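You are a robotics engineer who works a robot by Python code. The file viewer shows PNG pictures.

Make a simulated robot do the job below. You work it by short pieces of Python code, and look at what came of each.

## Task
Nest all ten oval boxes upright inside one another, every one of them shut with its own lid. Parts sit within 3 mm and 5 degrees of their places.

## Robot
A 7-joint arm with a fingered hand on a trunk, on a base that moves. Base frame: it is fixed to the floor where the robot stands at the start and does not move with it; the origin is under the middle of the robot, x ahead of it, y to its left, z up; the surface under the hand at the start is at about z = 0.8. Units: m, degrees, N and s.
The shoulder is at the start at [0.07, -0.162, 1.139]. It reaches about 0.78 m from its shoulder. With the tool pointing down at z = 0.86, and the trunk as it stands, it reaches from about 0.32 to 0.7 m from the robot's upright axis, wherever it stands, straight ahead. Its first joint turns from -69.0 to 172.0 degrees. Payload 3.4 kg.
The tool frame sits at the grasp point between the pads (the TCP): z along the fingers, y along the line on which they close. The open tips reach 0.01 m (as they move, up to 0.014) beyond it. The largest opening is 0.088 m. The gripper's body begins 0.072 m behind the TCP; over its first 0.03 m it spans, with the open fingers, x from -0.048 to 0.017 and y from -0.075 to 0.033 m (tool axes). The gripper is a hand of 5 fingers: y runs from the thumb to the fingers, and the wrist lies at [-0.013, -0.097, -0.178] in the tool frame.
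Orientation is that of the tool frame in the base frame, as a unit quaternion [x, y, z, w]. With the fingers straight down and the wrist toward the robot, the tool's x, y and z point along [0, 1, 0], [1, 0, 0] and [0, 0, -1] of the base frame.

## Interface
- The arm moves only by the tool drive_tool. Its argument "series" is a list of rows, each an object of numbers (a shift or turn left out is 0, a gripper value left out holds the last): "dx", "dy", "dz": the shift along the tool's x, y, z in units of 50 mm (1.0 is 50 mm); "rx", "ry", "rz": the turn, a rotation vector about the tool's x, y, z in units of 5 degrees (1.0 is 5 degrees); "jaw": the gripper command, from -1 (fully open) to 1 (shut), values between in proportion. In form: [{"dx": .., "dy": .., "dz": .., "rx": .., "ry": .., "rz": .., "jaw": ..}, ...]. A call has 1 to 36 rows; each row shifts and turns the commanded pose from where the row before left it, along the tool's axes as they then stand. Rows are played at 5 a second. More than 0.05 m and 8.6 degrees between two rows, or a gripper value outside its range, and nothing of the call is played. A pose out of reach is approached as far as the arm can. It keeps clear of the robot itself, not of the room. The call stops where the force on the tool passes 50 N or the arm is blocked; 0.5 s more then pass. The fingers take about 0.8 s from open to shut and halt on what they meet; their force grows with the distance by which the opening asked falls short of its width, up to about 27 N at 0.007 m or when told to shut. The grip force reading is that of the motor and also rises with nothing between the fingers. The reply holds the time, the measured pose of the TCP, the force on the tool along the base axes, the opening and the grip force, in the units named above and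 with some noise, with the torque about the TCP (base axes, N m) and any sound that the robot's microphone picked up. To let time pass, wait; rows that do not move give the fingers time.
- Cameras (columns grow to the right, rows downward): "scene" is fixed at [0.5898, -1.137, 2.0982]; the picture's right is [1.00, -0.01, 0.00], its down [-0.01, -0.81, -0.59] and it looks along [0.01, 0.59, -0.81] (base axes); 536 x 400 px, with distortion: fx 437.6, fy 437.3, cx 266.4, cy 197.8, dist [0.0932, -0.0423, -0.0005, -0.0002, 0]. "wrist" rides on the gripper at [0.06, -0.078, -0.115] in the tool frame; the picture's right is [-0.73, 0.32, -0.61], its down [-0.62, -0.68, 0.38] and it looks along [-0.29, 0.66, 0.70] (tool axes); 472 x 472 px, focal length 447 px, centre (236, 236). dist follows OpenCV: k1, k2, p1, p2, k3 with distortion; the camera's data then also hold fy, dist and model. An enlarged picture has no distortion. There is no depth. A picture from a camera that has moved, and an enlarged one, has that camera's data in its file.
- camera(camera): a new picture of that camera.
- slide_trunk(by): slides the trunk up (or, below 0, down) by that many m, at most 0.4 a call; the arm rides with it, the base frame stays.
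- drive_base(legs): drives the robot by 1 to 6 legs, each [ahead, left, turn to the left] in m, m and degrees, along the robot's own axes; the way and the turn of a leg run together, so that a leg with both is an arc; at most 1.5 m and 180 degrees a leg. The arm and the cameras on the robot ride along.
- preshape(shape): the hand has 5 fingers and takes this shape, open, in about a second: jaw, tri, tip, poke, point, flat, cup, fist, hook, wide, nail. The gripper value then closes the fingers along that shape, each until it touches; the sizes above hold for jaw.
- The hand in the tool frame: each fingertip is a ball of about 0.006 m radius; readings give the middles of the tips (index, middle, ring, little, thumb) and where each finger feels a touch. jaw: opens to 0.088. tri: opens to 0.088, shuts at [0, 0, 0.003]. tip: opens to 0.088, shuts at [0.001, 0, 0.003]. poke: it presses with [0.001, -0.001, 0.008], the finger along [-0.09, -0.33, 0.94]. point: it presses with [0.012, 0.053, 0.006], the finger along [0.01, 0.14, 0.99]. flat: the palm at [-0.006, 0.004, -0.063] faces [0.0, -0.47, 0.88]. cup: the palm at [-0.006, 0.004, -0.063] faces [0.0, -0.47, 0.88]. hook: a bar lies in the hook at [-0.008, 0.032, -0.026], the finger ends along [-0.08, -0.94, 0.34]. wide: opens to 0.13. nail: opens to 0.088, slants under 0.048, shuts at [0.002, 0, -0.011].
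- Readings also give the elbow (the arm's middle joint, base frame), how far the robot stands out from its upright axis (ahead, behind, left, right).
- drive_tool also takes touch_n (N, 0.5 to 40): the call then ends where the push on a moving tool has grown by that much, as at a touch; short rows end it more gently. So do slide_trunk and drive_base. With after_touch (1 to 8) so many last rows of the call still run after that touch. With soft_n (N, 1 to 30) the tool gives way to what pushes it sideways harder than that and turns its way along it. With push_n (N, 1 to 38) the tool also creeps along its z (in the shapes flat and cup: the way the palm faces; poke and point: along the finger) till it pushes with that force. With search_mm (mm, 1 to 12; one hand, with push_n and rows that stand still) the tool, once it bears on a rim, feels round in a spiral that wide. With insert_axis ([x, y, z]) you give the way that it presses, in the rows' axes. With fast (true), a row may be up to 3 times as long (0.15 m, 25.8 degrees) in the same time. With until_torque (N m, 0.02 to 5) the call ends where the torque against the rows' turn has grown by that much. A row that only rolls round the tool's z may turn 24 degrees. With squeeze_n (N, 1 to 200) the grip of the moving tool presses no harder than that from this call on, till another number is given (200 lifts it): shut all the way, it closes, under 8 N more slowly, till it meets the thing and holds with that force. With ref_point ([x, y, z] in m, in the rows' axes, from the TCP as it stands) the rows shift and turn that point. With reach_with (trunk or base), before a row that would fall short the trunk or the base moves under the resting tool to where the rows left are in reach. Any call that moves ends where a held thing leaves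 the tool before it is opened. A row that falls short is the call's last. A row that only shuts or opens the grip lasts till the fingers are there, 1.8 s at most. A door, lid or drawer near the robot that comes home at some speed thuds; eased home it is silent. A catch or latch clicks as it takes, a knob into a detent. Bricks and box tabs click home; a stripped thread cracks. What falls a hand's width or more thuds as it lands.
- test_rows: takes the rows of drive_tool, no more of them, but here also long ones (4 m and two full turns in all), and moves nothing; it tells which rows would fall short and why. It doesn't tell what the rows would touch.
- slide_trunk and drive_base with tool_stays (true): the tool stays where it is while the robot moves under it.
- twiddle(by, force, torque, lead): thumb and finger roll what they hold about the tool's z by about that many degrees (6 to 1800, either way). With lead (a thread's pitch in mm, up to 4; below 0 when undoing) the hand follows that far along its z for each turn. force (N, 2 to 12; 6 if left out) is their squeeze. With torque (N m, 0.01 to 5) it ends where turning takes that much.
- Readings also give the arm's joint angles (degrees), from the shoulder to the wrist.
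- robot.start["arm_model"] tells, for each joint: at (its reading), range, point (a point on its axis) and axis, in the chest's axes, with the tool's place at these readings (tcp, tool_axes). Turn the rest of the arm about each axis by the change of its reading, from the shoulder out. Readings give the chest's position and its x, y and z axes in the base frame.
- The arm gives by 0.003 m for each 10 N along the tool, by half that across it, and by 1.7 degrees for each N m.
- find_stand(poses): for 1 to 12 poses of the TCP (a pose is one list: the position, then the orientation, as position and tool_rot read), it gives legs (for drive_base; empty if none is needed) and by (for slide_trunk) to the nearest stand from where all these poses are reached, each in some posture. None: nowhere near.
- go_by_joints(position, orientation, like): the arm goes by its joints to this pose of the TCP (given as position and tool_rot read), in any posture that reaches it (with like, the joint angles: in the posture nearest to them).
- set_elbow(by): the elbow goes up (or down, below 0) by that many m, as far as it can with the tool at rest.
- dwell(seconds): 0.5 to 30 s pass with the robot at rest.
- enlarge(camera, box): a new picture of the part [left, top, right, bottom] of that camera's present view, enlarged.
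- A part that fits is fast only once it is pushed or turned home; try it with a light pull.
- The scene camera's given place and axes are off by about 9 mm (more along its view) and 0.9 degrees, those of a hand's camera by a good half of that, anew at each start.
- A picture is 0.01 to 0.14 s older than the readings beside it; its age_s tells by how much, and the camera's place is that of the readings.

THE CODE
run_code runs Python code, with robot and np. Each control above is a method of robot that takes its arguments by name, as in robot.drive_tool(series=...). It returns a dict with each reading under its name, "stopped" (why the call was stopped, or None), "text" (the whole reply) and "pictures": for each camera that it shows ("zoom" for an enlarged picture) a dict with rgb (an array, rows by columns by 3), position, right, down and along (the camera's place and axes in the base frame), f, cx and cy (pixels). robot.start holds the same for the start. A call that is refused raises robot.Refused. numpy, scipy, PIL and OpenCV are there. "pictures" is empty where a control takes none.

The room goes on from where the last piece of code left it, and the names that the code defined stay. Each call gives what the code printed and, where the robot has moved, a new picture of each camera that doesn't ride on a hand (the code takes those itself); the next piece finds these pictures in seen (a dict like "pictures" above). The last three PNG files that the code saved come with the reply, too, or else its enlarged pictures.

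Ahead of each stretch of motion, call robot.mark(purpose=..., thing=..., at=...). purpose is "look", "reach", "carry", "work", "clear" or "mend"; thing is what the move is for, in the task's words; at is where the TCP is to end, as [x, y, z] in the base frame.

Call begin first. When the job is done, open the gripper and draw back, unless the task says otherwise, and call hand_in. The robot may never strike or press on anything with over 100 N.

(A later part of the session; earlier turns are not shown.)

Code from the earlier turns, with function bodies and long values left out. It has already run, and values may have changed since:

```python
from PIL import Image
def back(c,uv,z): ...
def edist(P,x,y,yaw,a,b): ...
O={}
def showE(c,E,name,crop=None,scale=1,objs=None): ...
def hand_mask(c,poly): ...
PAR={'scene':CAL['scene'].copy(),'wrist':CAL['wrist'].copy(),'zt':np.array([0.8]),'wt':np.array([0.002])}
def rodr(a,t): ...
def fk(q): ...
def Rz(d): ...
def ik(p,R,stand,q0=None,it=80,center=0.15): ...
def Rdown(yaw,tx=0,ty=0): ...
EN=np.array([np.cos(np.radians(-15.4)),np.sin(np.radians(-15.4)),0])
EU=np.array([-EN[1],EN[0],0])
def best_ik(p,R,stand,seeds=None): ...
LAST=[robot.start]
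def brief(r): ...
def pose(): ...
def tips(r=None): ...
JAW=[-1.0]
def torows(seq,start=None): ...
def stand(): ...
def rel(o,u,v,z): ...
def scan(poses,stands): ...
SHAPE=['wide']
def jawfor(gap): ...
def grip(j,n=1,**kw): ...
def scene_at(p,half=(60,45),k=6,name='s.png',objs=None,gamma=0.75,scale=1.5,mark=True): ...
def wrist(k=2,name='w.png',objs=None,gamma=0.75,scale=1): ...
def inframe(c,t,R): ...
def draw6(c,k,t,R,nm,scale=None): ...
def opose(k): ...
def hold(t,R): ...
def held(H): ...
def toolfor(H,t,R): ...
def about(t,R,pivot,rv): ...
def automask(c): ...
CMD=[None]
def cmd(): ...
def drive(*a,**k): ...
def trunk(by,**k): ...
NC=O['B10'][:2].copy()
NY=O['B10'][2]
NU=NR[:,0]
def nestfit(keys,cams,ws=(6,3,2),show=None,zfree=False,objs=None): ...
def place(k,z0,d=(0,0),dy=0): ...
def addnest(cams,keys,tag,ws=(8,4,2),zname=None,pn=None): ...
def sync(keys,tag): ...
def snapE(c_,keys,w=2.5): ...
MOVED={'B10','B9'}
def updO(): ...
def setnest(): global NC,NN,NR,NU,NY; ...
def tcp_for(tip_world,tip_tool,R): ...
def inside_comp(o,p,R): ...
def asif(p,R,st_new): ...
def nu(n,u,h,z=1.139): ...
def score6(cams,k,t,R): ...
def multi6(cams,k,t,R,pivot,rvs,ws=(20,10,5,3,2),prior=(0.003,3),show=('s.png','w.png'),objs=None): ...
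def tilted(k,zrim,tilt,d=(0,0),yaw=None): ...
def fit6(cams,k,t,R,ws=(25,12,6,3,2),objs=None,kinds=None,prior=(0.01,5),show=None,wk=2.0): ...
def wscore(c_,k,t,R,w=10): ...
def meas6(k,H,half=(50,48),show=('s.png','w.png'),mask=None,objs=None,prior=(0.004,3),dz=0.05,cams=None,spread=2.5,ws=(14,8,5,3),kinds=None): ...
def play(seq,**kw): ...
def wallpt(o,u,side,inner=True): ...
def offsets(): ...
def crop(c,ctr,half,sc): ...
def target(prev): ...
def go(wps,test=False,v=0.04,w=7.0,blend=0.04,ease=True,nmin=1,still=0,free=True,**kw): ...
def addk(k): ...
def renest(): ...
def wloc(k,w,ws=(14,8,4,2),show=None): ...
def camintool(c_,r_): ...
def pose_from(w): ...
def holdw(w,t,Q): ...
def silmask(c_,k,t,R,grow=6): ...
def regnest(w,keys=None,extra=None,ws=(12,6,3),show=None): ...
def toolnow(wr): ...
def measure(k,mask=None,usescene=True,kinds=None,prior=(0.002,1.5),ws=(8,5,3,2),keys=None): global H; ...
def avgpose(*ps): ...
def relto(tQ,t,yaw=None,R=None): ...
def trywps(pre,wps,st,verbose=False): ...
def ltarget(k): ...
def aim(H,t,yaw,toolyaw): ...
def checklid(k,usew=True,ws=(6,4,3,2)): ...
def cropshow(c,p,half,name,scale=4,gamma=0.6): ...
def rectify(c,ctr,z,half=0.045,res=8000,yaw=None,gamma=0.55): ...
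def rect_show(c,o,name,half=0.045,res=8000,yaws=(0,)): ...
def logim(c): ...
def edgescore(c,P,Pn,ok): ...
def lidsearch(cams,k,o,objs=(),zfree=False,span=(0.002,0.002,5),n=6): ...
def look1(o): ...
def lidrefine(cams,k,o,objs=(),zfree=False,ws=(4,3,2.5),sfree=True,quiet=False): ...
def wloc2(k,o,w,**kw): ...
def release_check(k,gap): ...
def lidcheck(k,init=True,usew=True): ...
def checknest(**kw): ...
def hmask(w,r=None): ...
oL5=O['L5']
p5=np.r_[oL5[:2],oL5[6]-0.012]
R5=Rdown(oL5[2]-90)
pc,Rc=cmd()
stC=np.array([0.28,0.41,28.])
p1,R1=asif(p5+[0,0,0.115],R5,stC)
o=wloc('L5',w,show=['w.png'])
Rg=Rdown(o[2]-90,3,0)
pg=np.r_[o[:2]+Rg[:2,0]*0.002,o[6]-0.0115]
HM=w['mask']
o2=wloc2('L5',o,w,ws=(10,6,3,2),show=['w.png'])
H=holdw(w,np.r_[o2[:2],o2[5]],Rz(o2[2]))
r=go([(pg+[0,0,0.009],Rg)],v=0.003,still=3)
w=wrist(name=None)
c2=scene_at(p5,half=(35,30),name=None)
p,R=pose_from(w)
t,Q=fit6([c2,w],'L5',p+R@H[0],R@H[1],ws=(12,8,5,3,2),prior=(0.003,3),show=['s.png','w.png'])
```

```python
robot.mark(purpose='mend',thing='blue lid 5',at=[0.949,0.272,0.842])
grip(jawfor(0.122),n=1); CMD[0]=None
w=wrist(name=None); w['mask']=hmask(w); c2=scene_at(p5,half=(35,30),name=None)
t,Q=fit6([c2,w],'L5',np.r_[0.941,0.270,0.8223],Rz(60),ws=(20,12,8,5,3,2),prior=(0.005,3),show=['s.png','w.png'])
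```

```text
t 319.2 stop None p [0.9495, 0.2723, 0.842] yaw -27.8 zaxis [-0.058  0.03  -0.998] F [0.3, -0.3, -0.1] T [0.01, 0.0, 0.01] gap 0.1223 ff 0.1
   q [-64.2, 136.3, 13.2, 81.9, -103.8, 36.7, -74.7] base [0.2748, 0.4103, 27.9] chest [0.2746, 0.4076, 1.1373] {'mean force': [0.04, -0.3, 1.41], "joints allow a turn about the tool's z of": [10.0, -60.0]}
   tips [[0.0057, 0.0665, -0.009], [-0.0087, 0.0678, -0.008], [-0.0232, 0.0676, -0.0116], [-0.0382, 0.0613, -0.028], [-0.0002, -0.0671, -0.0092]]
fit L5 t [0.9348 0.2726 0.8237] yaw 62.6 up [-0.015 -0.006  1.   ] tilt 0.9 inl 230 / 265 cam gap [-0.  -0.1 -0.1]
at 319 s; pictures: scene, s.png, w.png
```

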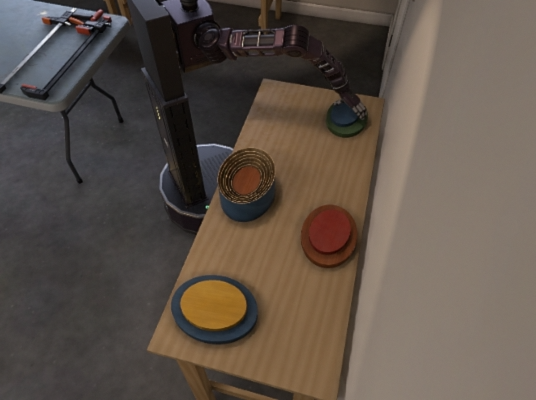

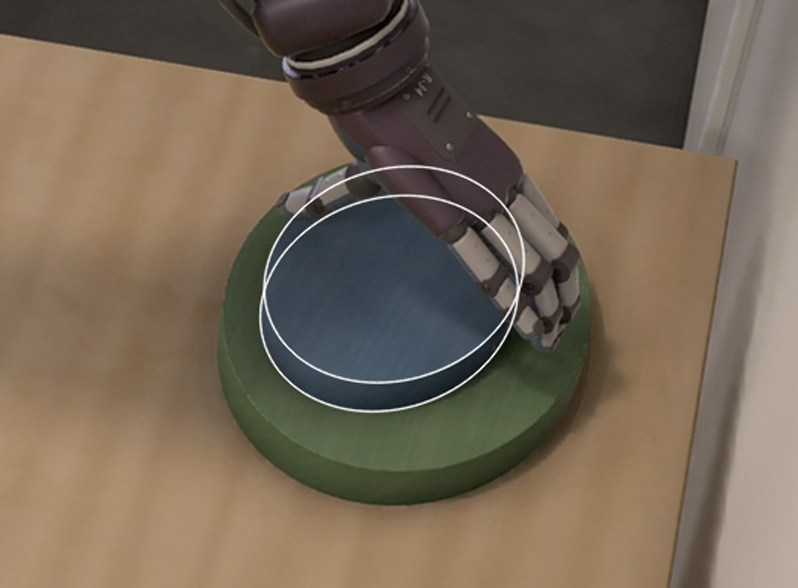

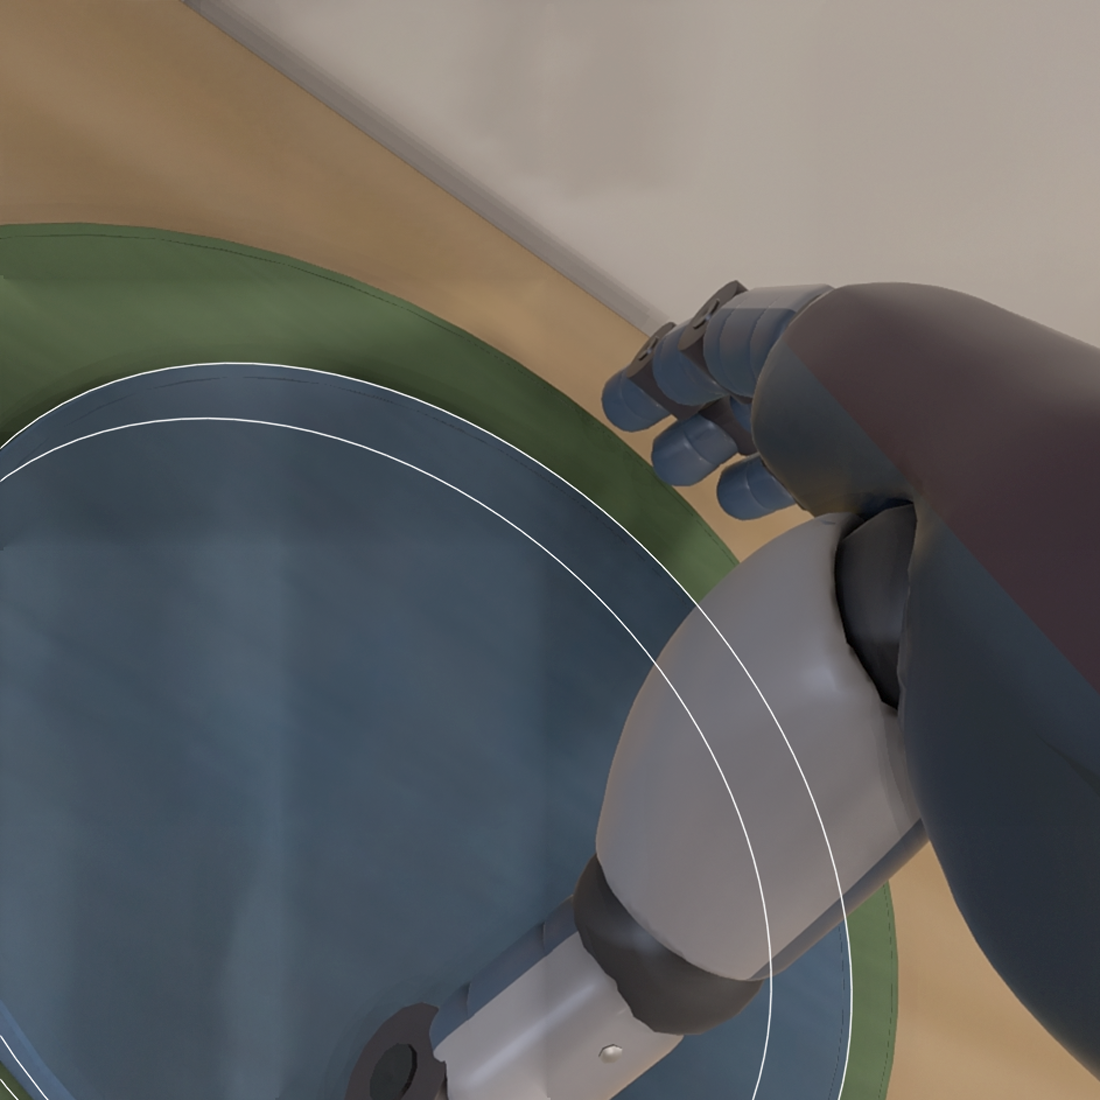

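```python
O['L5'][:2]=t[:2]; O['L5'][2]=62.6; MOVED.update(['L5','L8'])
robot.mark(purpose='look',thing='blue lid 5',at=[0.93,0.26,0.90])
pc,Rc=cmd()
r=go([(pc+[0,0,0.02],Rc),(np.array([0.935,0.262,0.905]),Rdown(-19))],v=0.025)
r=robot.preshape(shape='hook'); brief(r); SHAPE[0]='hook'; JAW[0]=-1; print(r['fingertips'])
HK=[]
def shot(i):
    w=wrist(name=None); c2=scene_at(pose()[0]+[0,0,0.04],half=(30,28),name='s%d.png'%i,scale=2.2); HK.append((w,c2,np.array(LAST[0]['fingertips']),pose())); 
    Image.fromarray((255*(w['rgb']/255.)**.7).astype(np.uint8)).save('w%d.png'%i)
shot(0)
```

```text
t 320.6 stop None p [0.9315, 0.2623, 0.9029] yaw -19.4 zaxis [ 0.006 -0.001 -1.   ] F [0.2, -0.4, -0.1] T [0.0, 0.02, -0.01] gap 0.122 ff 0.1
   q [-47.8, 131.8, 6.4, 95.1, -114.2, 38.1, -75.8] base [0.2748, 0.4103, 28.0] chest [0.2743, 0.4074, 1.1373] {"joints allow a turn about the tool's z of": [70.0, -100.0]}
   rows 5 err mm [-3.5  0.3 -2.1] deg [-0.05 -0.32 -0.38]
t 322.2 stop None p [0.9318, 0.2624, 0.9029] yaw -19.5 zaxis [ 0.004 -0.002 -1.   ] F [0.9, 0.2, -0.7] T [-0.02, 0.02, 0.01] gap 0.0402 ff 0.0
   q [-47.9, 131.9, 6.4, 95.0, -114.0, 38.1, -75.9] base [0.2748, 0.4103, 27.9] chest [0.2744, 0.4074, 1.1373] 
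[[0.0077, 0.0287, -0.0146], [-0.0091, 0.0319, -0.0077], [-0.0239, 0.029, -0.0112], [-0.0391, 0.0197, -0.0238], [0.0409, 0.0418, -0.0364]]
at 322 s; pictures: scene, s0.png, w0.png
```

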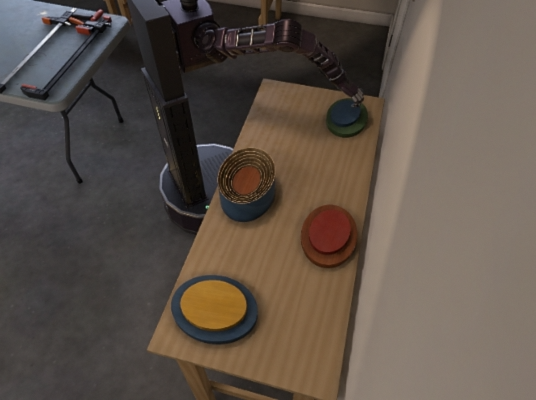

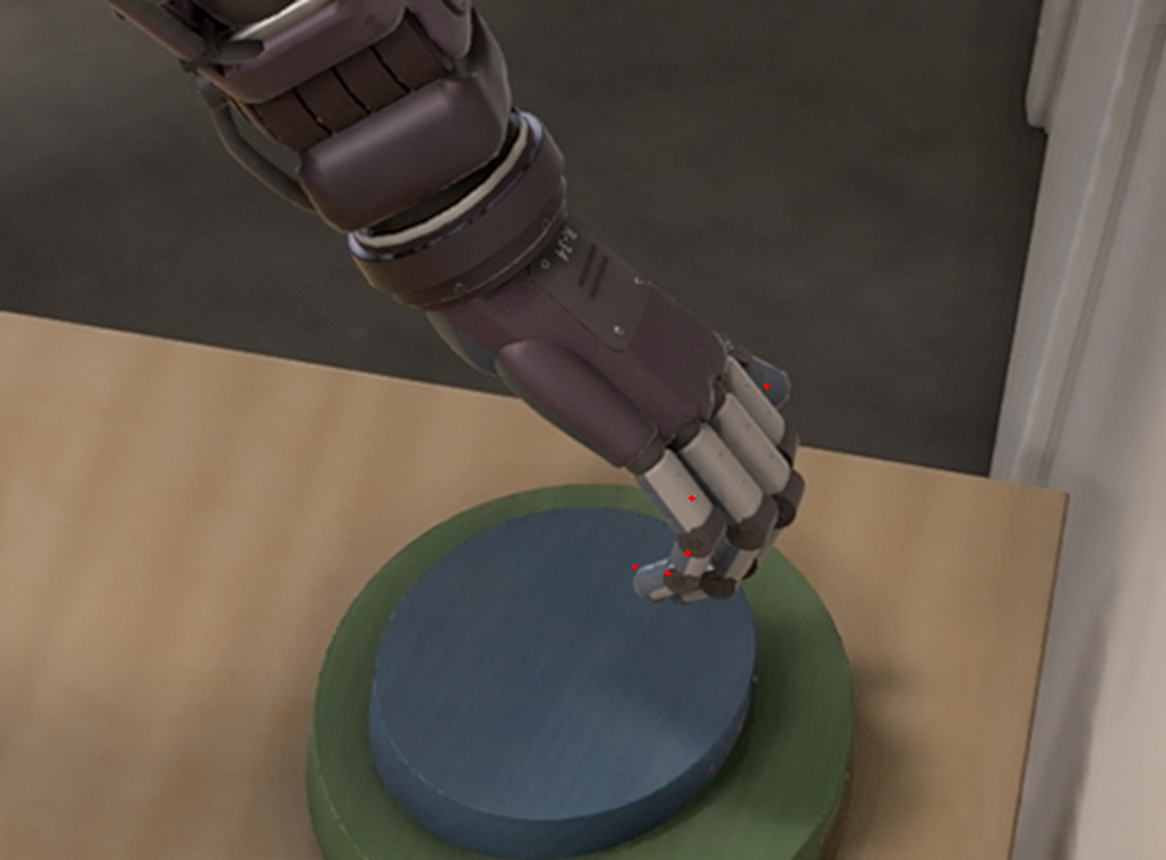

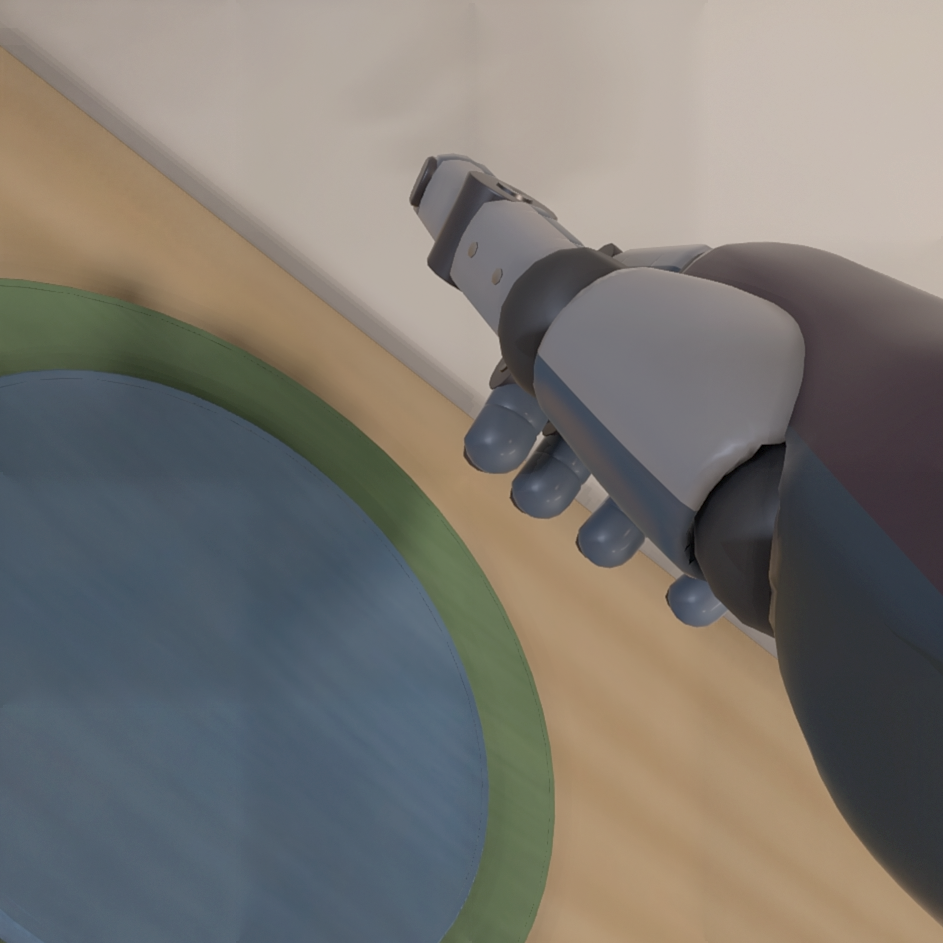

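```python
for i,j in enumerate((-0.5,0,0.5,1)):
    grip(j,squeeze_n=200); shot(i+1)
ims=[np.array(Image.open('s%d.png'%i).convert('RGB'))[250:700,450:900] for i in range(5)]
Image.fromarray(np.concatenate([np.concatenate(ims[:3],1),np.concatenate(ims[3:]+[ims[0]*0],1)],0)).save('S.png')
ims=[np.array(Image.open('w%d.png'%i).convert('RGB'))[130:730,380:940] for i in range(5)]
Image.fromarray(np.concatenate([np.concatenate(ims[:3],1),np.concatenate(ims[3:]+[ims[0]*0],1)],0)).resize((1400,1000)).save('W.png')
```

```text
t 323.1 stop None p [0.9318, 0.2624, 0.9029] yaw -19.5 zaxis [ 0.004 -0.002 -1.   ] F [-0.2, 0.4, 0.8] T [0.02, -0.02, 0.01] gap 0.0295 ff 0.1
   q [-47.9, 131.9, 6.4, 95.0, -114.0, 38.1, -75.9] base [0.2748, 0.4103, 27.9] chest [0.2744, 0.4074, 1.1373] {'mean force': [0.22, 0.11, 0.04], "joints allow a turn about the tool's z of": [70.0, -100.0]}
   tips [[0.0055, 0.0154, -0.0204], [-0.0085, 0.018, -0.0157], [-0.0228, 0.0141, -0.0196], [-0.0384, 0.0089, -0.0308], [0.0411, 0.0408, -0.0346]]
t 324.5 stop None p [0.9318, 0.2624, 0.9029] yaw -19.5 zaxis [ 0.004 -0.002 -1.   ] F [0.5, 0.0, -0.5] T [-0.02, 0.01, 0.03] gap 0.0198 ff 0.0
   q [-47.9, 131.9, 6.4, 95.0, -114.0, 38.1, -75.9] base [0.2748, 0.4103, 27.9] chest [0.2744, 0.4074, 1.1373] {'mean force': [-0.03, -0.1, -0.12], "joints allow a turn about the tool's z of": [70.0, -100.0]}
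   tips [[0.0069, 0.0088, -0.0275], [-0.009, 0.0095, -0.0242], [-0.0223, 0.0065, -0.0288], [-0.0379, 0.0031, -0.0381], [0.0411, 0.0408, -0.0346]]
t 325.6 stop None p [0.9318, 0.2624, 0.9029] yaw -19.5 zaxis [ 0.004 -0.002 -1.   ] F [0.4, 0.7, -0.4] T [-0.02, 0.0, 0.03] gap 0.0104 ff 0.0
   q [-47.9, 131.9, 6.4, 95.0, -114.0, 38.1, -75.9] base [0.2748, 0.4103, 27.9] chest [0.2744, 0.4074, 1.1373] {'mean force': [-0.22, 0.23, 0.1], "joints allow a turn about the tool's z of": [70.0, -100.0]}
   tips [[0.0059, 0.0047, -0.0372], [-0.0076, 0.0055, -0.0333], [-0.023, 0.0022, -0.0362], [-0.0377, 0.0006, -0.0435], [0.0382, 0.0424, -0.0347]]
t 327.2 stop None p [0.9318, 0.2624, 0.9029] yaw -19.5 zaxis [ 0.004 -0.002 -1.   ] F [-0.6, -0.2, -0.5] T [-0.02, 0.02, -0.02] gap 0.001 ff 27.3
   q [-47.9, 131.9, 6.4, 95.0, -114.0, 38.1, -75.9] base [0.2748, 0.4103, 27.9] chest [0.2744, 0.4074, 1.1373] {'mean force': [0.04, -0.12, -0.03], "joints allow a turn about the tool's z of": [70.0, -100.0]}
   tips [[0.0054, 0.0025, -0.0474], [-0.0086, 0.0033, -0.0459], [-0.0234, 0.0011, -0.048], [-0.0372, -0.0014, -0.0512], [0.0339, 0.0434, -0.0363]]
at 327 s; pictures: scene, w4.png, S.png, W.png
```

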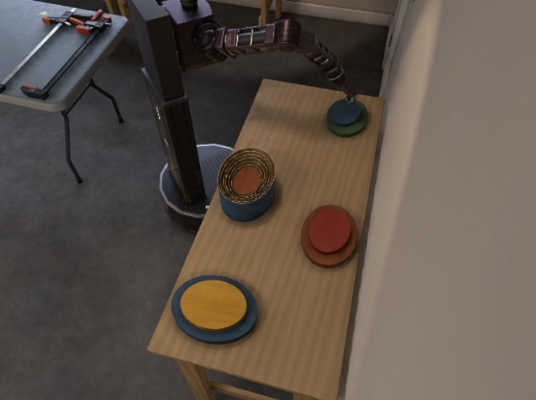

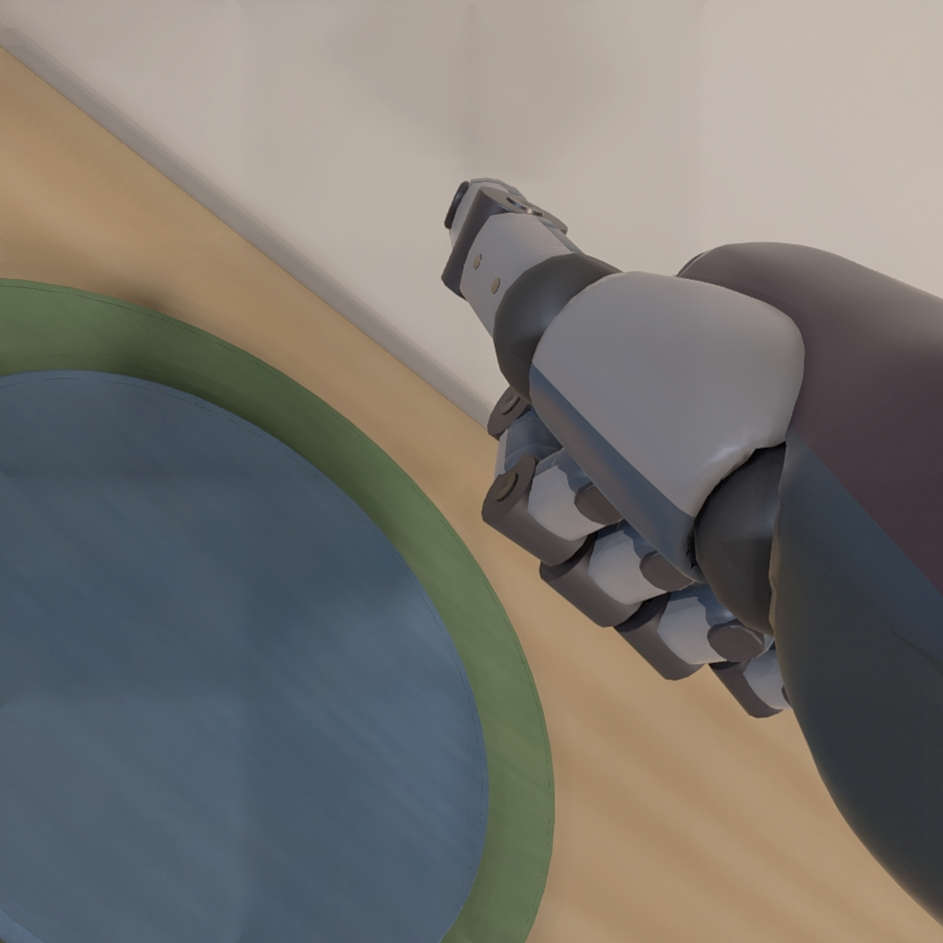

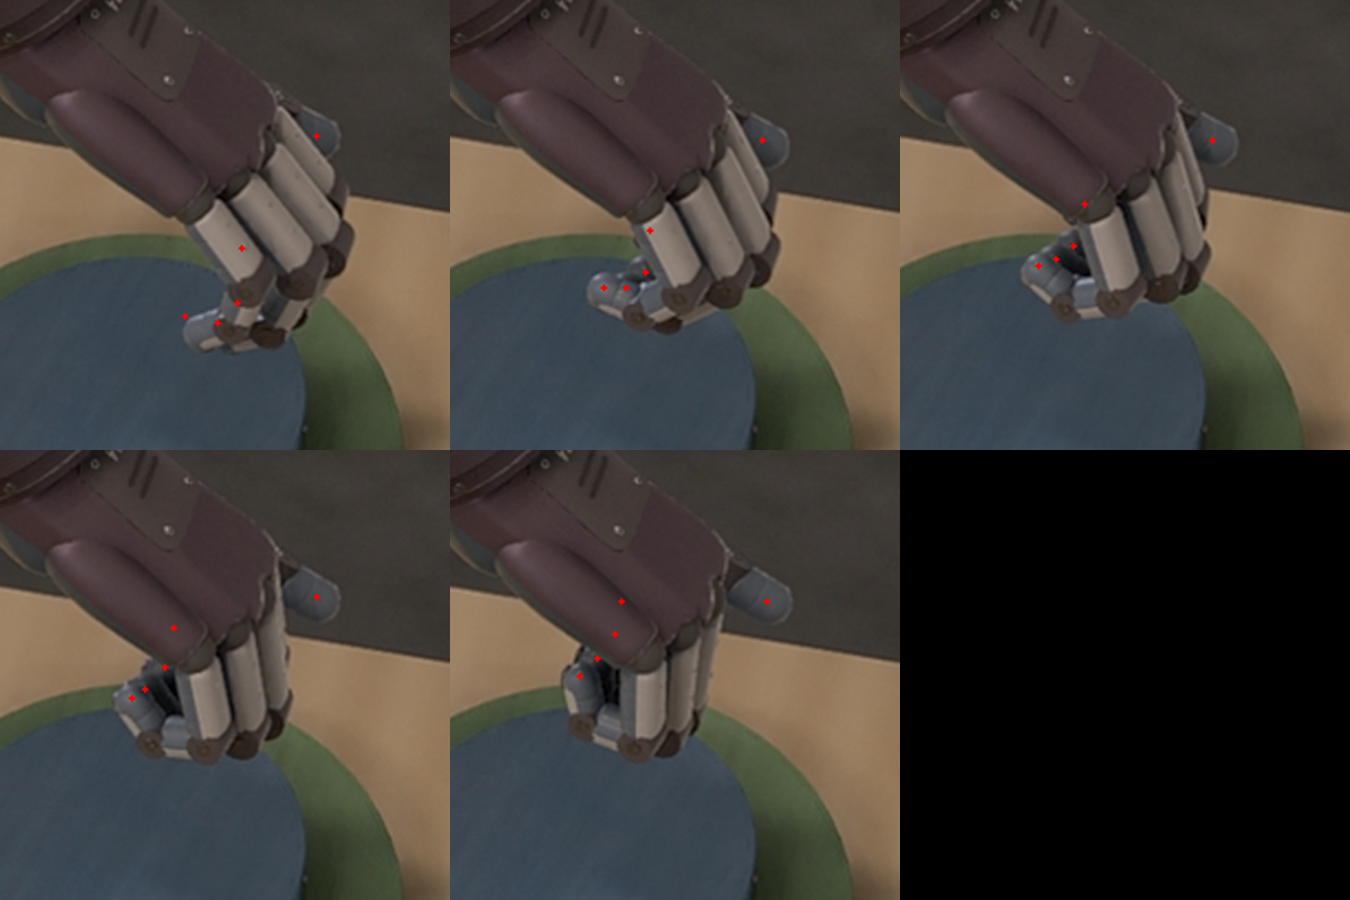

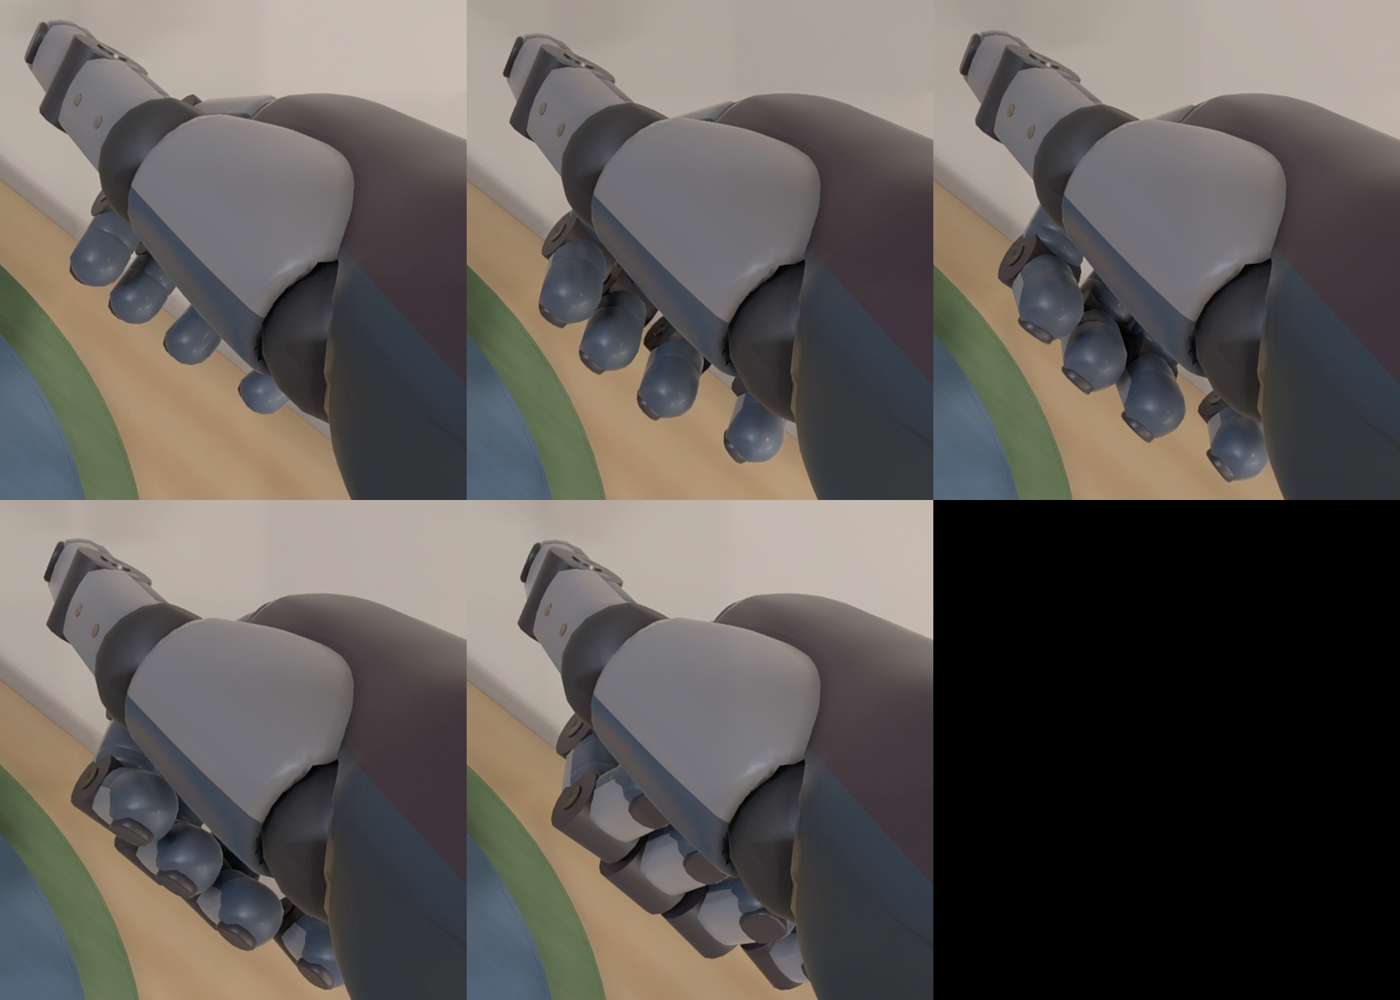

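```python
def ontool(c,uv,p,R,x):
    """pixel -> point in the tool plane x"""
    P=back(c,np.array([uv],float),0.0)[0]; d=R.T@(P-c['position']); o_=R.T@(c['position']-p); s=(x-o_[0])/d[0]; return (o_+s*d)[1:]*1e3
pts={0:[(188,208),(243,292),(232,328),(198,332)],1:[(190,212),(227,299),(187,317),(153,291)],2:[(195,210),(210,302),(165,308),(138,267)],3:[(195,212),(205,298),(151,296),(131,247)],4:[(195,210),(185,297),(130,277),(130,226)]}
for i,P in pts.items():
    w_,c_,ft,(p,R)=HK[i]
    Q=np.array([ontool(c_,((u+450+.5)/2.2-.5,(v+250+.5)/2.2-.5),p,R,x) for (u,v),x in zip(P,(-0.038,-0.044,-0.044,-0.038))])
    d=np.diff(Q,axis=0); print(i,np.round(Q,1).tolist(),'len',np.round(np.linalg.norm(d,axis=1),1),'ang',np.round(np.degrees(np.arctan2(d[:,1],d[:,0]))%360),'tip',np.round(ft[3,1:]*1e3,1))
# index DIP / PIP discs from the wrist pictures
def wpt(i,u,v): return ((u*1680/1400)%560+380,(v*1200/1000)%600+130)
for i,nm,(u,v) in [(0,'DIP',(101,201)),(1,'DIP',(558,236)),(2,'DIP',(1016,260)),(3,'DIP',(93,781)),(4,'DIP',(571,800)),(4,'PIP',(573,728))]:
    w_=HK[i][0]; p,R=pose_from(w_); print(i,nm,np.round(ontool(w_,wpt(i,u,v),p,R,0.0125),1),'tip',np.round(HK[i][2][0,1:]*1e3,1))
```

```text
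0 [[14.9, -63.1], [36.3, -41.6], [35.2, -27.3], [24.9, -17.8]] len [30.3 14.4 14. ] ang [ 45.  94. 138.] tip [ 19.7 -23.8]
1 [[15.7, -61.8], [32.1, -37.7], [21.3, -27.7], [9.2, -29.5]] len [29.1 14.7 12.3] ang [ 56. 137. 189.] tip [  8.9 -30.8]
2 [[17.1, -62.9], [27.2, -35.2], [14.3, -29.2], [3.4, -37.3]] len [29.5 14.2 13.6] ang [ 70. 155. 217.] tip [  3.1 -38.1]
3 [[17.2, -62.2], [25.5, -36.3], [9.5, -32.6], [0.3, -44.2]] len [27.2 16.5 14.8] ang [ 72. 167. 232.] tip [  0.6 -43.5]
4 [[17.1, -62.9], [19.6, -35.0], [2.3, -37.9], [-1.1, -51.9]] len [28.  17.6 14.3] ang [ 85. 190. 256.] tip [ -1.4 -51.2]
0 DIP [ 46.4 -12.7] tip [ 28.7 -14.6]
1 DIP [ 31.1 -16.6] tip [ 15.4 -20.4]
2 DIP [ 22.5 -17.9] tip [  8.8 -27.5]
3 DIP [ 11.  -26.8] tip [  4.7 -37.2]
4 DIP [  1.9 -34.3] tip [  2.5 -47.4]
4 PIP [ 29.9 -22.1] tip [  2.5 -47.4]
at 327 s; pictures: none, as the robot has not moved
```

```python
w_=HK[0][0]; p,R=pose_from(w_); k_=944/1100
for g,pip,dip,tp in [(27,(609,425),(519,517),(18.9,3.5)),(36,(615,416),(528,501),(24.3,4.1)),(47,(624,403),(537,482),(29.7,3)),(56,(632,393),(548,464),(33.9,2.6)),(66,(636,396),(556,453),(38.9,3.6)),(76,(629,408),(556,461),(43.1,4))]:
    out=[]
    for x in(0.012,0.0135):
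        A=ontool(w_,np.array(pip)*k_,p,R,x); B=ontool(w_,np.array(dip)*k_,p,R,x); d1=B-A; d2=np.array(tp)-B
        out.append('PIP %s DIP %s len %.1f %.1f ang %.0f %.0f'%(np.round(A,1),np.round(B,1),np.linalg.norm(d1),np.linalg.norm(d2),np.degrees(np.arctan2(d1[1],d1[0])),np.degrees(np.arctan2(d2[1],d2[0]))))
    print(g,' | '.join(out))
t_,Rt_,pts_,ax_=fk(np.array(LAST[0]['joint angles'])); print('j7 axis in tool',np.round(Rt_.T@ax_[6],3),'wrist',np.round(Rt_.T@(pts_[5]-t_),3)); print(np.round(pts_,3))
print(np.linalg.norm(pts_[3]-pts_[1]),np.linalg.norm(pts_[5]-pts_[3]))
```

```text
27 PIP [ 43.5 -19.8] DIP [32.6 -1.8] len 21.0 14.7 ang 121 159 | PIP [ 39.1 -23.3] DIP [28.6 -5.9] len 20.3 13.5 ang 121 136
36 PIP [ 45.3 -20.5] DIP [36.4 -2.2] len 20.4 13.6 ang 116 153 | PIP [ 40.8 -24. ] DIP [32.2 -6.3] len 19.7 13.1 ang 116 127
47 PIP [ 47.9 -21.6] DIP [41.5 -1.9] len 20.7 12.7 ang 108 158 | PIP [ 43.3 -25. ] DIP [37.1 -6. ] len 20.0 11.7 ang 108 130
56 PIP [ 49.6 -22.8] DIP [45.7 -2.7] len 20.5 13.0 ang 101 156 | PIP [ 45.  -26.3] DIP [41.3 -6.8] len 19.8 12.0 ang 101 128
66 PIP [ 47.2 -24.7] DIP [48.  -3.8] len 21.0 11.7 ang 88 141 | PIP [ 42.6 -28.1] DIP [43.4 -7.9] len 20.2 12.3 ang 88 111
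76 PIP [ 44.4 -24.2] DIP [44.5 -5.6] len 18.6 9.7 ang 90 98 | PIP [ 40.  -27.6] DIP [40.1 -9.6] len 18.0 13.9 ang 90 77
j7 axis in tool [0.    0.602 0.799] wrist [-0.013 -0.097 -0.178]
[[ 0.069 -0.094  0.   ]
 [ 0.069 -0.16   0.   ]
 [ 0.115 -0.229  0.042]
 [ 0.243 -0.388  0.12 ]
 [ 0.315 -0.397  0.071]
 [ 0.437 -0.373 -0.057]
 [ 0.459 -0.398 -0.1  ]]
0.31022082760097996 0.2626438745350036
at 327 s; pictures: none, as the robot has not moved
```

```python
def Rp(d,p): return Rdown(d-180,90-p,0)
def P(n,u,z): return n*EN+u*EU+[0,0,z]
ENY=np.degrees(np.arctan2(EN[1],EN[0])); print(ENY,NC@EN[:2],NC@EU[:2],[ (k,round(O[k][:2]@EN[:2],3),round(O[k][:2]@EU[:2],3)) for k in('L8','L9','L10')])
rng=np.random.default_rng(1)
SEEDS=[np.array(s,float) for s in [[100,34,-111,86,-119,62,-101],[-44,120,15,129,-136,61,-64],[40,133,-108,116,-125,50,-40],[60,40,-60,90,-90,50,-150],[30,40,0,80,90,50,0],[30,40,0,80,-90,-50,90],[60,30,-30,60,0,30,0],[60,60,-60,90,60,-40,100],[90,60,-90,80,0,-40,0]]]
def allik(p,R,st):
    res=[ik(p,R,st,q0=s,it=50) for s in SEEDS]; ok=[r for r in res if r[1]<1e-3 and r[3][3][2]>0.93]
    return sorted(ok,key=lambda r:-r[2])
import time; t0=time.time()
pk=P(0.43,0.30,0.838); Rk=Rp(ENY,0)
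out=[]
for cz in(1.138,1.3):
  for h in(-105,-75,-45,-15,15,45):
    for n in(-0.1,0.05,0.18):
      for du in(0.0,0.2,0.35,0.5):
        st=nu(n,0.30+du,h,cz); r_=allik(pk,Rk,st)
        if r_: out.append((r_[0][2],cz,h,n,du,np.round(r_[0][0]),np.round(r_[0][3][3][2],2)))
out.sort(key=lambda a:-a[0])
for o_ in out[:25]: print(round(o_[0]),*o_[1:])
print(time.time()-t0)
```

```text
-15.399999999999999 0.5433347017541936 0.016227339539570906 [('L8', np.float64(0.84), np.float64(0.511)), ('L9', np.float64(0.87), np.float64(-0.094)), ('L10', np.float64(0.576), np.float64(-0.448))]
66 1.3 -15 -0.1 0.35 [ 17.  50. -53.  72. -22. -15. -92.] 1.1
65 1.3 -45 0.18 0.5 [  3.  53. -38.  74. -41.  16. -95.] 1.1
61 1.138 -15 -0.1 0.5 [ 50.  79. -86.  79. -82.   2.  -9.] 1.09
56 1.138 -45 -0.1 0.5 [ 67.  36. -91.  58. -80.  16. -21.] 1.04
54 1.3 -45 0.05 0.5 [ 22.  35. -36.  56. 101. -24. 112.] 1.07
52 1.138 -75 0.18 0.5 [ 53.  44. -75.  92. -96.  28. -26.] 1.0
51 1.3 -45 0.05 0.35 [ 40.  43. -96.  86. -35. -24. -78.] 1.11
51 1.138 -45 0.05 0.5 [  36.   61.  -56.   93. -111.   24.   -5.] 1.01
50 1.3 -15 0.05 0.5 [  -4.   68.  -53.   67. -114.  -24.   12.] 1.16
49 1.3 -75 0.18 0.5 [ 37.  26. -67.  54. -64.  27. -81.] 1.08
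49 1.3 -15 0.05 0.35 [-13.  61. -43.  95. -53. -28. -62.] 1.13
44 1.138 -75 0.05 0.5 [ 67.  21. -92.  68. -85.  21. -26.] 1.02
44 1.3 -45 0.18 0.35 [ 13.  58. -76. 100. -54. -23. -74.] 1.12
43 1.138 -15 0.05 0.5 [-14. 102. -53. 101. -80. -31.  -3.] 1.18
41 1.3 15 -0.1 0.35 [ -25.   21.   40.   77. -118.   23.  -36.] 1.04
41 1.3 -75 0.18 0.2 [  31.   26. -106.  101.  -29.  -37. -107.] 1.05
40 1.3 -45 -0.1 0.35 [  53.   17. -103.   47.  -36.   -9.  -61.] 1.11
38 1.138 -15 -0.1 0.35 [ 44.  74. -77. 106.   5. -32. -98.] 1.06
38 1.3 -75 0.18 0.35 [  47.   31. -109.   88.  -36.  -15.  -86.] 1.11
37 1.138 -45 0.18 0.5 [ 45.  84. -85. 107. -81.   0. -28.] 1.1
36 1.3 -15 -0.1 0.2 [ 39.  42. -92.  84. -22. -45. -73.] 1.11
35 1.3 15 -0.1 0.2 [-16.  58. -36.  94. -33. -46. -65.] 1.12
35 1.3 -45 0.05 0.2 [ 33.  30. -96.  95. -28. -46. -92.] 1.06
34 1.3 -45 0.18 0.2 [ 10.  44. -86. 110. -46. -46. -93.] 1.06
34 1.138 -45 -0.1 0.35 [  77.   32. -113.   87.   14.  -27.  -97.] 1.07
71.93277978897095
at 327 s; pictures: none, as the robot has not moved
```

```python
def chain(poses,st,seeds=SEEDS):
    best=None
    for r_ in allik(*poses[0],st)[:3]:
        q=r_[0]; m=r_[2]; ok=True
        for p,R in poses[1:]:
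            q,e,mm,pts=ik(p,R,st,q0=q,it=40)
            if e>1e-3: ok=False; break
            m=min(m,mm)
        if ok and (best is None or m>best[0]): best=(m,np.round(r_[0]),np.round(q),np.round(r_[3][3][2],2))
    return best
t0=time.time()
for sgn,hs,us in((1,(-45,-15,15,45),(-0.3,-0.1,0.1,0.3)),(-1,(-75,-45,-15,15),(0.1,0.3,0.5,0.7))):
    d=NY if sgn>0 else NY-180; c0=np.r_[NC,0]-sgn*0.07*NU
    poses=[(c0+[0,0,0.94],Rp(d,18)),(c0+[0,0,0.98],Rp(d,0)),(c0+[0,0,0.94],Rp(d,18)),(c0+[0,0,0.92],Rp(d,50))]
    out=[]
    for h in hs:
        for n in(-0.1,0.04,0.17):
            for u in us:
                b_=chain(poses,nu(n,u,h,1.3))
                if b_: out.append((round(b_[0]),h,n,u)+b_[1:])
    out.sort(key=lambda a:-a[0]); print('dir',sgn)
    for o_ in out[:12]: print(*o_)
print(time.time()-t0)
```

```text
dir 1
32 45 0.04 -0.1 [  -6.  102.  -66.  105. -130.  -19.   16.] [ -30.  105.  -29.  112. -101.   27.   -3.] 1.34
25 15 0.04 0.1 [  45.   88.  -91.   86.  -36.   40. -103.] [  37.   84.  -71.  101. -100.   56.  -43.] 1.27
25 45 -0.1 -0.1 [  39.   88.  -92.   64.   -9.   41. -107.] [ 35.  84. -69.  72. -82.  55. -47.] 1.27
18 -45 0.17 0.1 [ 66.  28. -97.  86. -75.  57. -74.] [  80.   16. -114.   96. -102.   63.  -36.] 1.18
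18 -15 0.04 -0.1 [ 63.  28. -89.  78. -83.  48. -52.] [  78.   13. -109.   74.  -95.   63.  -27.] 1.17
18 45 -0.1 -0.3 [ 52.  67. -80.  59. -53.  39. -65.] [ 68.  54. -93.  49. -83.  63. -38.] 1.21
17 -15 0.04 0.1 [ 63.  49. -89.  72. -63.  57. -84.] [  76.   42. -105.   84.  -96.   63.  -46.] 1.2
17 -15 0.17 -0.1 [  55.   39.  -91.  111. -112.   46.  -22.] [  79.   19. -115.  108. -111.   64.    5.] 1.15
17 15 -0.1 -0.1 [ 60.  50. -82.  51. -58.  54. -79.] [  73.   41. -100.   53.  -85.   64.  -49.] 1.19
17 15 0.04 -0.3 [ 63.  38. -91.  83. -99.  37. -18.] [  77.   20. -106.   69.  -94.   64.  -10.] 1.18
17 15 0.04 -0.1 [ 52.  69. -85.  99. -82.  33. -46.] [  69.   56.  -98.  100. -106.   64.  -13.] 1.22
17 15 0.17 -0.3 [  50.   39.  -84.  110. -134.   49.   15.] [  78.   19. -111.   97. -107.   64.   22.] 1.14
dir -1
19 15 0.04 0.5 [ 54.   9.  98.  85. 110.  54.  27.] [ 76.  33. 120.  72.  94.  62.  10.] 1.12
14 -15 0.17 0.7 [ 54.   7.  88.  74. 120.  51.  10.] [ 71.  31. 112.  44.  93.  67.  10.] 1.12
14 15 0.17 0.5 [ 48.   0. 106. 113. 133.  59.   1.] [ 83.  35. 126. 102. 105.  58. -24.] 1.09
12 15 -0.1 0.3 [62.  6. 83. 41. 80. 67. 82.] [ 75.  17. 111.  45.  86.  66.  56.] 1.16
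7 -15 0.04 0.5 [ 51. -15.  66.  69. 103.  62.  50.] [ 76.  -1. 108.  59.  91.  65.  29.] 1.12
6 15 0.17 0.7 [ 37.  37. 115.  74. 132.  54.  -1.] [ 29.  63. 135.  37. 114.  75.   7.] 1.11
0 -45 0.17 0.5 [  84.   17. -127.   83.   60.  -76.  -39.] [  77.   30. -107.   76.   81.  -66.  -71.] 1.25
63.62777900695801
at 327 s; pictures: none, as the robot has not moved
```

```python
c2=scene_at(p5,half=(35,30),name=None); w=wrist(name=None); w['mask']=hand_mask(w,[(400,140),(943,230),(943,943),(760,700),(460,480)])
def fitflat(k,cams,ws=(10,6,3,2),objs=None,show=None,prior=(0.01,4)):
    t,Q=fit6(cams,k,*opose(k),ws=ws,prior=prior,objs=objs,show=show)
    o=O[k].copy(); top=t+Q[:,2]*PAR['s'+k][2]; o[:2]=top[:2]+(cams[0]['position'][:2]-top[:2])*(o[6]-top[2])/(cams[0]['position'][2]-top[2]); o[2]+=(np.degrees(np.arctan2(Q[1,0],Q[0,0]))-o[2]+90)%180-90
    o=lidrefine(cams[:1],k,o,objs=list(objs or []),quiet=True); O[k]=o
    print('  ',k,'n %.4f u %.4f yaw %.1f'%(o[:2]@EN[:2],o[:2]@EU[:2],o[2])); return o
fitflat('L5',[c2]); fitflat('L8',[c2],objs={'L5':O['L5']})
showE(c2,{},'s.png',objs={k:O[k] for k in('L5','L8')},scale=2)
o8,o5=O['L8'],O['L5']
for u_ in(-0.068,-0.072,-0.076):
    pts_=np.array([rel(o8,u_+du,v,0) for du,v in((0,0.05),(0.007,-0.049),(-0.007,-0.049))]); print(u_,np.round(edist(pts_,*o5[:5])*1e3,1),np.round(edist(pts_,*o8[:5])*1e3,1))
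```

```text
fit L5 t [0.9357 0.2777 0.8185] yaw 60.9 up [ 0.005 -0.009  1.   ] tilt 0.6 inl 228 / 237 cam gap [0. 0. 0.]
   L5 n 0.8285 u 0.5115 yaw 61.5
fit L8 t [0.944  0.2741 0.7964] yaw 71.3 up [-0.006 -0.001  1.   ] tilt 0.3 inl 226 / 239 cam gap [0. 0. 0.]
   L8 n 0.8373 u 0.5107 yaw 70.7
-0.068 [ 5.9 20.4 28.8] [-15.3 -20.1 -11.8]
-0.072 [ 8.8 22.7 31.4] [-12.9 -17.9  -9.2]
-0.076 [11.8 25.1 34.1] [-10.4 -15.5  -6.5]
at 327 s; pictures: s.png
```

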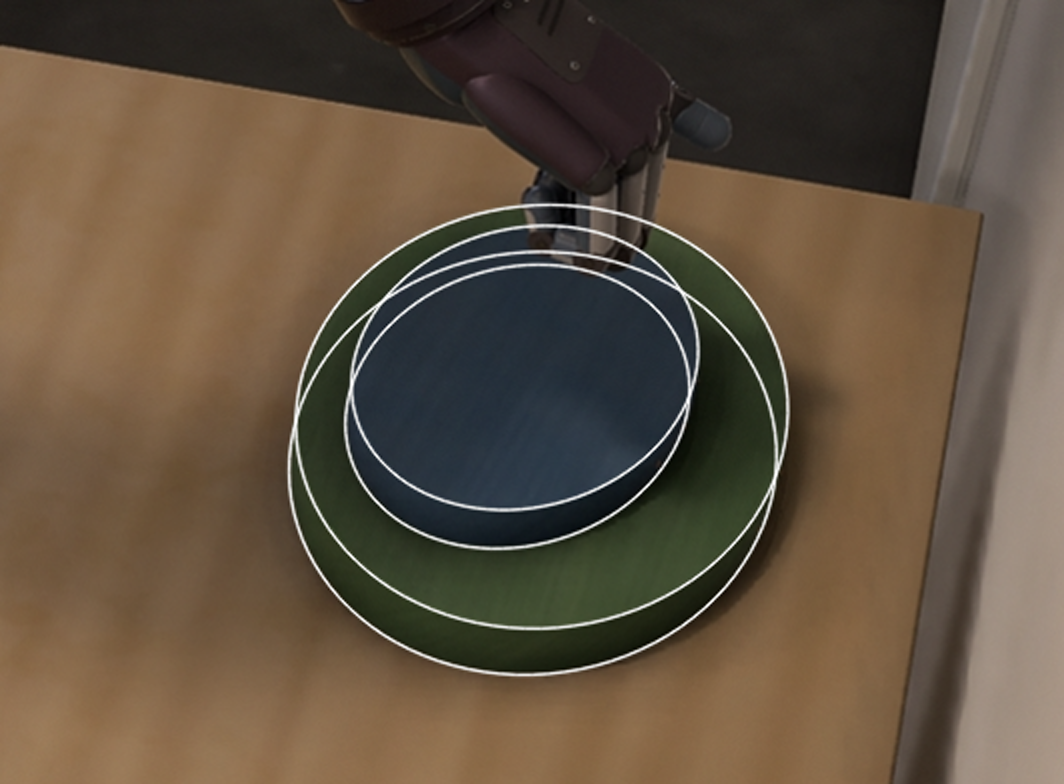

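```python
def spots(base,top,end=-1,yaw0=None):
    best=None
    for u_ in np.arange(0.045,0.11,0.002):
        for v_ in np.arange(-0.016,0.0161,0.002):
            for dy in range(-16,17,2):
                m=rel(base,end*u_,v_,0); R=Rdown(base[2]-90+dy)
                T=m+np.array([[0,-0.05,0],[0.007,0.049,0],[-0.007,0.049,0]])@R.T; Ts=m+np.array([[0,-0.045,0]])@R.T
                a=edist(np.r_[T,Ts],*top[:5])-np.array([.007,.006,.006,.008]); b=-edist(T,*base[:5])-0.003
                s=min(a.min(),b.min())-abs(dy)*1e-4
                if best is None or s>best[0]: best=(s,u_,v_,dy,m,R)
    return best
s_,u_,v_,dy,m0,R0=spots(o8,o5); print(s_,u_,v_,dy)
def carried(o,m0,R0,onew):
    """where the tool must be for the thing o to lie at onew"""
    Q=Rz(onew[2]-o[2]); return np.r_[onew[:2],0]+Q@(m0-np.r_[o[:2],0]),Q@R0
oEnd=np.r_[P(0.424+0.010+0.1123,0.285,0)[:2],ENY+5]
back_=0.21
oMid=oEnd.copy(); oMid[:2]+=back_*EN[:2]
m1,R1=carried(o8,m0,R0,oMid); zc=0.8223+0.0085
oH=np.r_[P(0.805,0.40,0)[:2],(o8[2]+oMid[2])/2]; mh,Rh=carried(o8,m0,R0,oH)
print(m0,mh,m1,m1@EN,m1@EU)
wps=[(m0+[0,0,0.87],R0),(m0+[0,0,zc],R0),(mh+[0,0,zc],Rh),(m1+[0,0,zc],R1)]
go(wps,test=True,v=0.03,w=6)
```

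```text
0.003854864490366428 0.07700000000000003 0.0020000000000000018 2
[0.91548848 0.19797149 0.        ] [0.81473296 0.13491832 0.        ] [0.72945488 0.08979422 0.        ] 0.6794186967614401 0.28028139720461376
20 every row is in reach
at 327 s; pictures: scene
```

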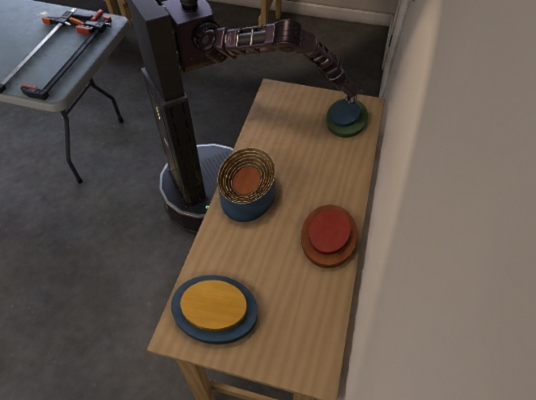

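```python
robot.mark(purpose='reach',thing='green lid 8 with blue lid 5 on it',at=[float(m0[0]),float(m0[1]),float(zc)])
r=robot.preshape(shape='tri'); brief(r); SHAPE[0]='tri'; JAW[0]=-1
r=go([(m0+[0,0,0.875],R0),(m0+[0,0,0.852],R0)],v=0.025,still=2); print(r['fingertips'])
w=wrist(name=None); w['mask']=hmask(w); a8=wloc('L8',w); a5=wloc('L5',w,show=['w.png'])
print(np.round((a8-o8)[[0,1,6]]*1e3,1),np.round((a5-o5)[[0,1,6]]*1e3,1))
T=tips()[[4,0,1]]; print(np.round(edist(T,*a5[:5])*1e3,1),np.round(edist(T,*a8[:5])*1e3,1),T[:,2])
c2=scene_at(pose()[0],half=(35,30),name='s.png',scale=2.2)
```

```text
t 328.1 stop None p [0.9318, 0.2624, 0.9028] yaw -19.5 zaxis [ 0.004 -0.002 -1.   ] F [-0.4, 0.4, 0.9] T [-0.01, 0.0, 0.01] gap 0.0812 ff 0.1
   q [-47.9, 131.9, 6.4, 95.0, -114.0, 38.1, -75.9] base [0.2748, 0.4103, 27.9] chest [0.2744, 0.4074, 1.1373] 
t 330.2 stop None p [0.9155, 0.196, 0.8498] yaw -17.2 zaxis [ 0.  0. -1.] F [-0.4, 0.1, 0.6] T [0.01, 0.01, 0.01] gap 0.0823 ff 0.0
   q [-49.3, 120.5, 2.7, 94.9, -128.7, 33.3, -74.3] base [0.2748, 0.4103, 27.9] chest [0.2743, 0.4071, 1.1373] {'mean force': [-0.02, -0.11, -0.11], "joints allow a turn about the tool's z of": [60.0, -80.0]}
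   rows 8 err mm [ 0.  -2.  -2.2] deg [0.   0.   0.05]
[[0.0065, 0.0493, 0.0018], [-0.0087, 0.0498, 0.0042], [-0.0207, -0.0055, -0.0456], [-0.0305, -0.0074, -0.051], [-0.0003, -0.0504, 0.0007]]
fit L8 t [0.9427 0.2696 0.8009] yaw 70.7 up [-0. -0.  1.] tilt 0.0 inl 37 / 37 cam gap [-0. -0.  0.]
fit L5 t [0.9346 0.2722 0.8235] yaw 61.5 up [0. 0. 1.] tilt 0.0 inl 82 / 84 cam gap [-0. -0.  0.]
[-0.1 -0.4  0.9] [-0.  -1.   1.2]
[16.2 24.2 34.9] [ -6.  -15.9  -5. ] [0.8491 0.848  0.8456]
at 330 s; pictures: scene, w.png, s.png
```

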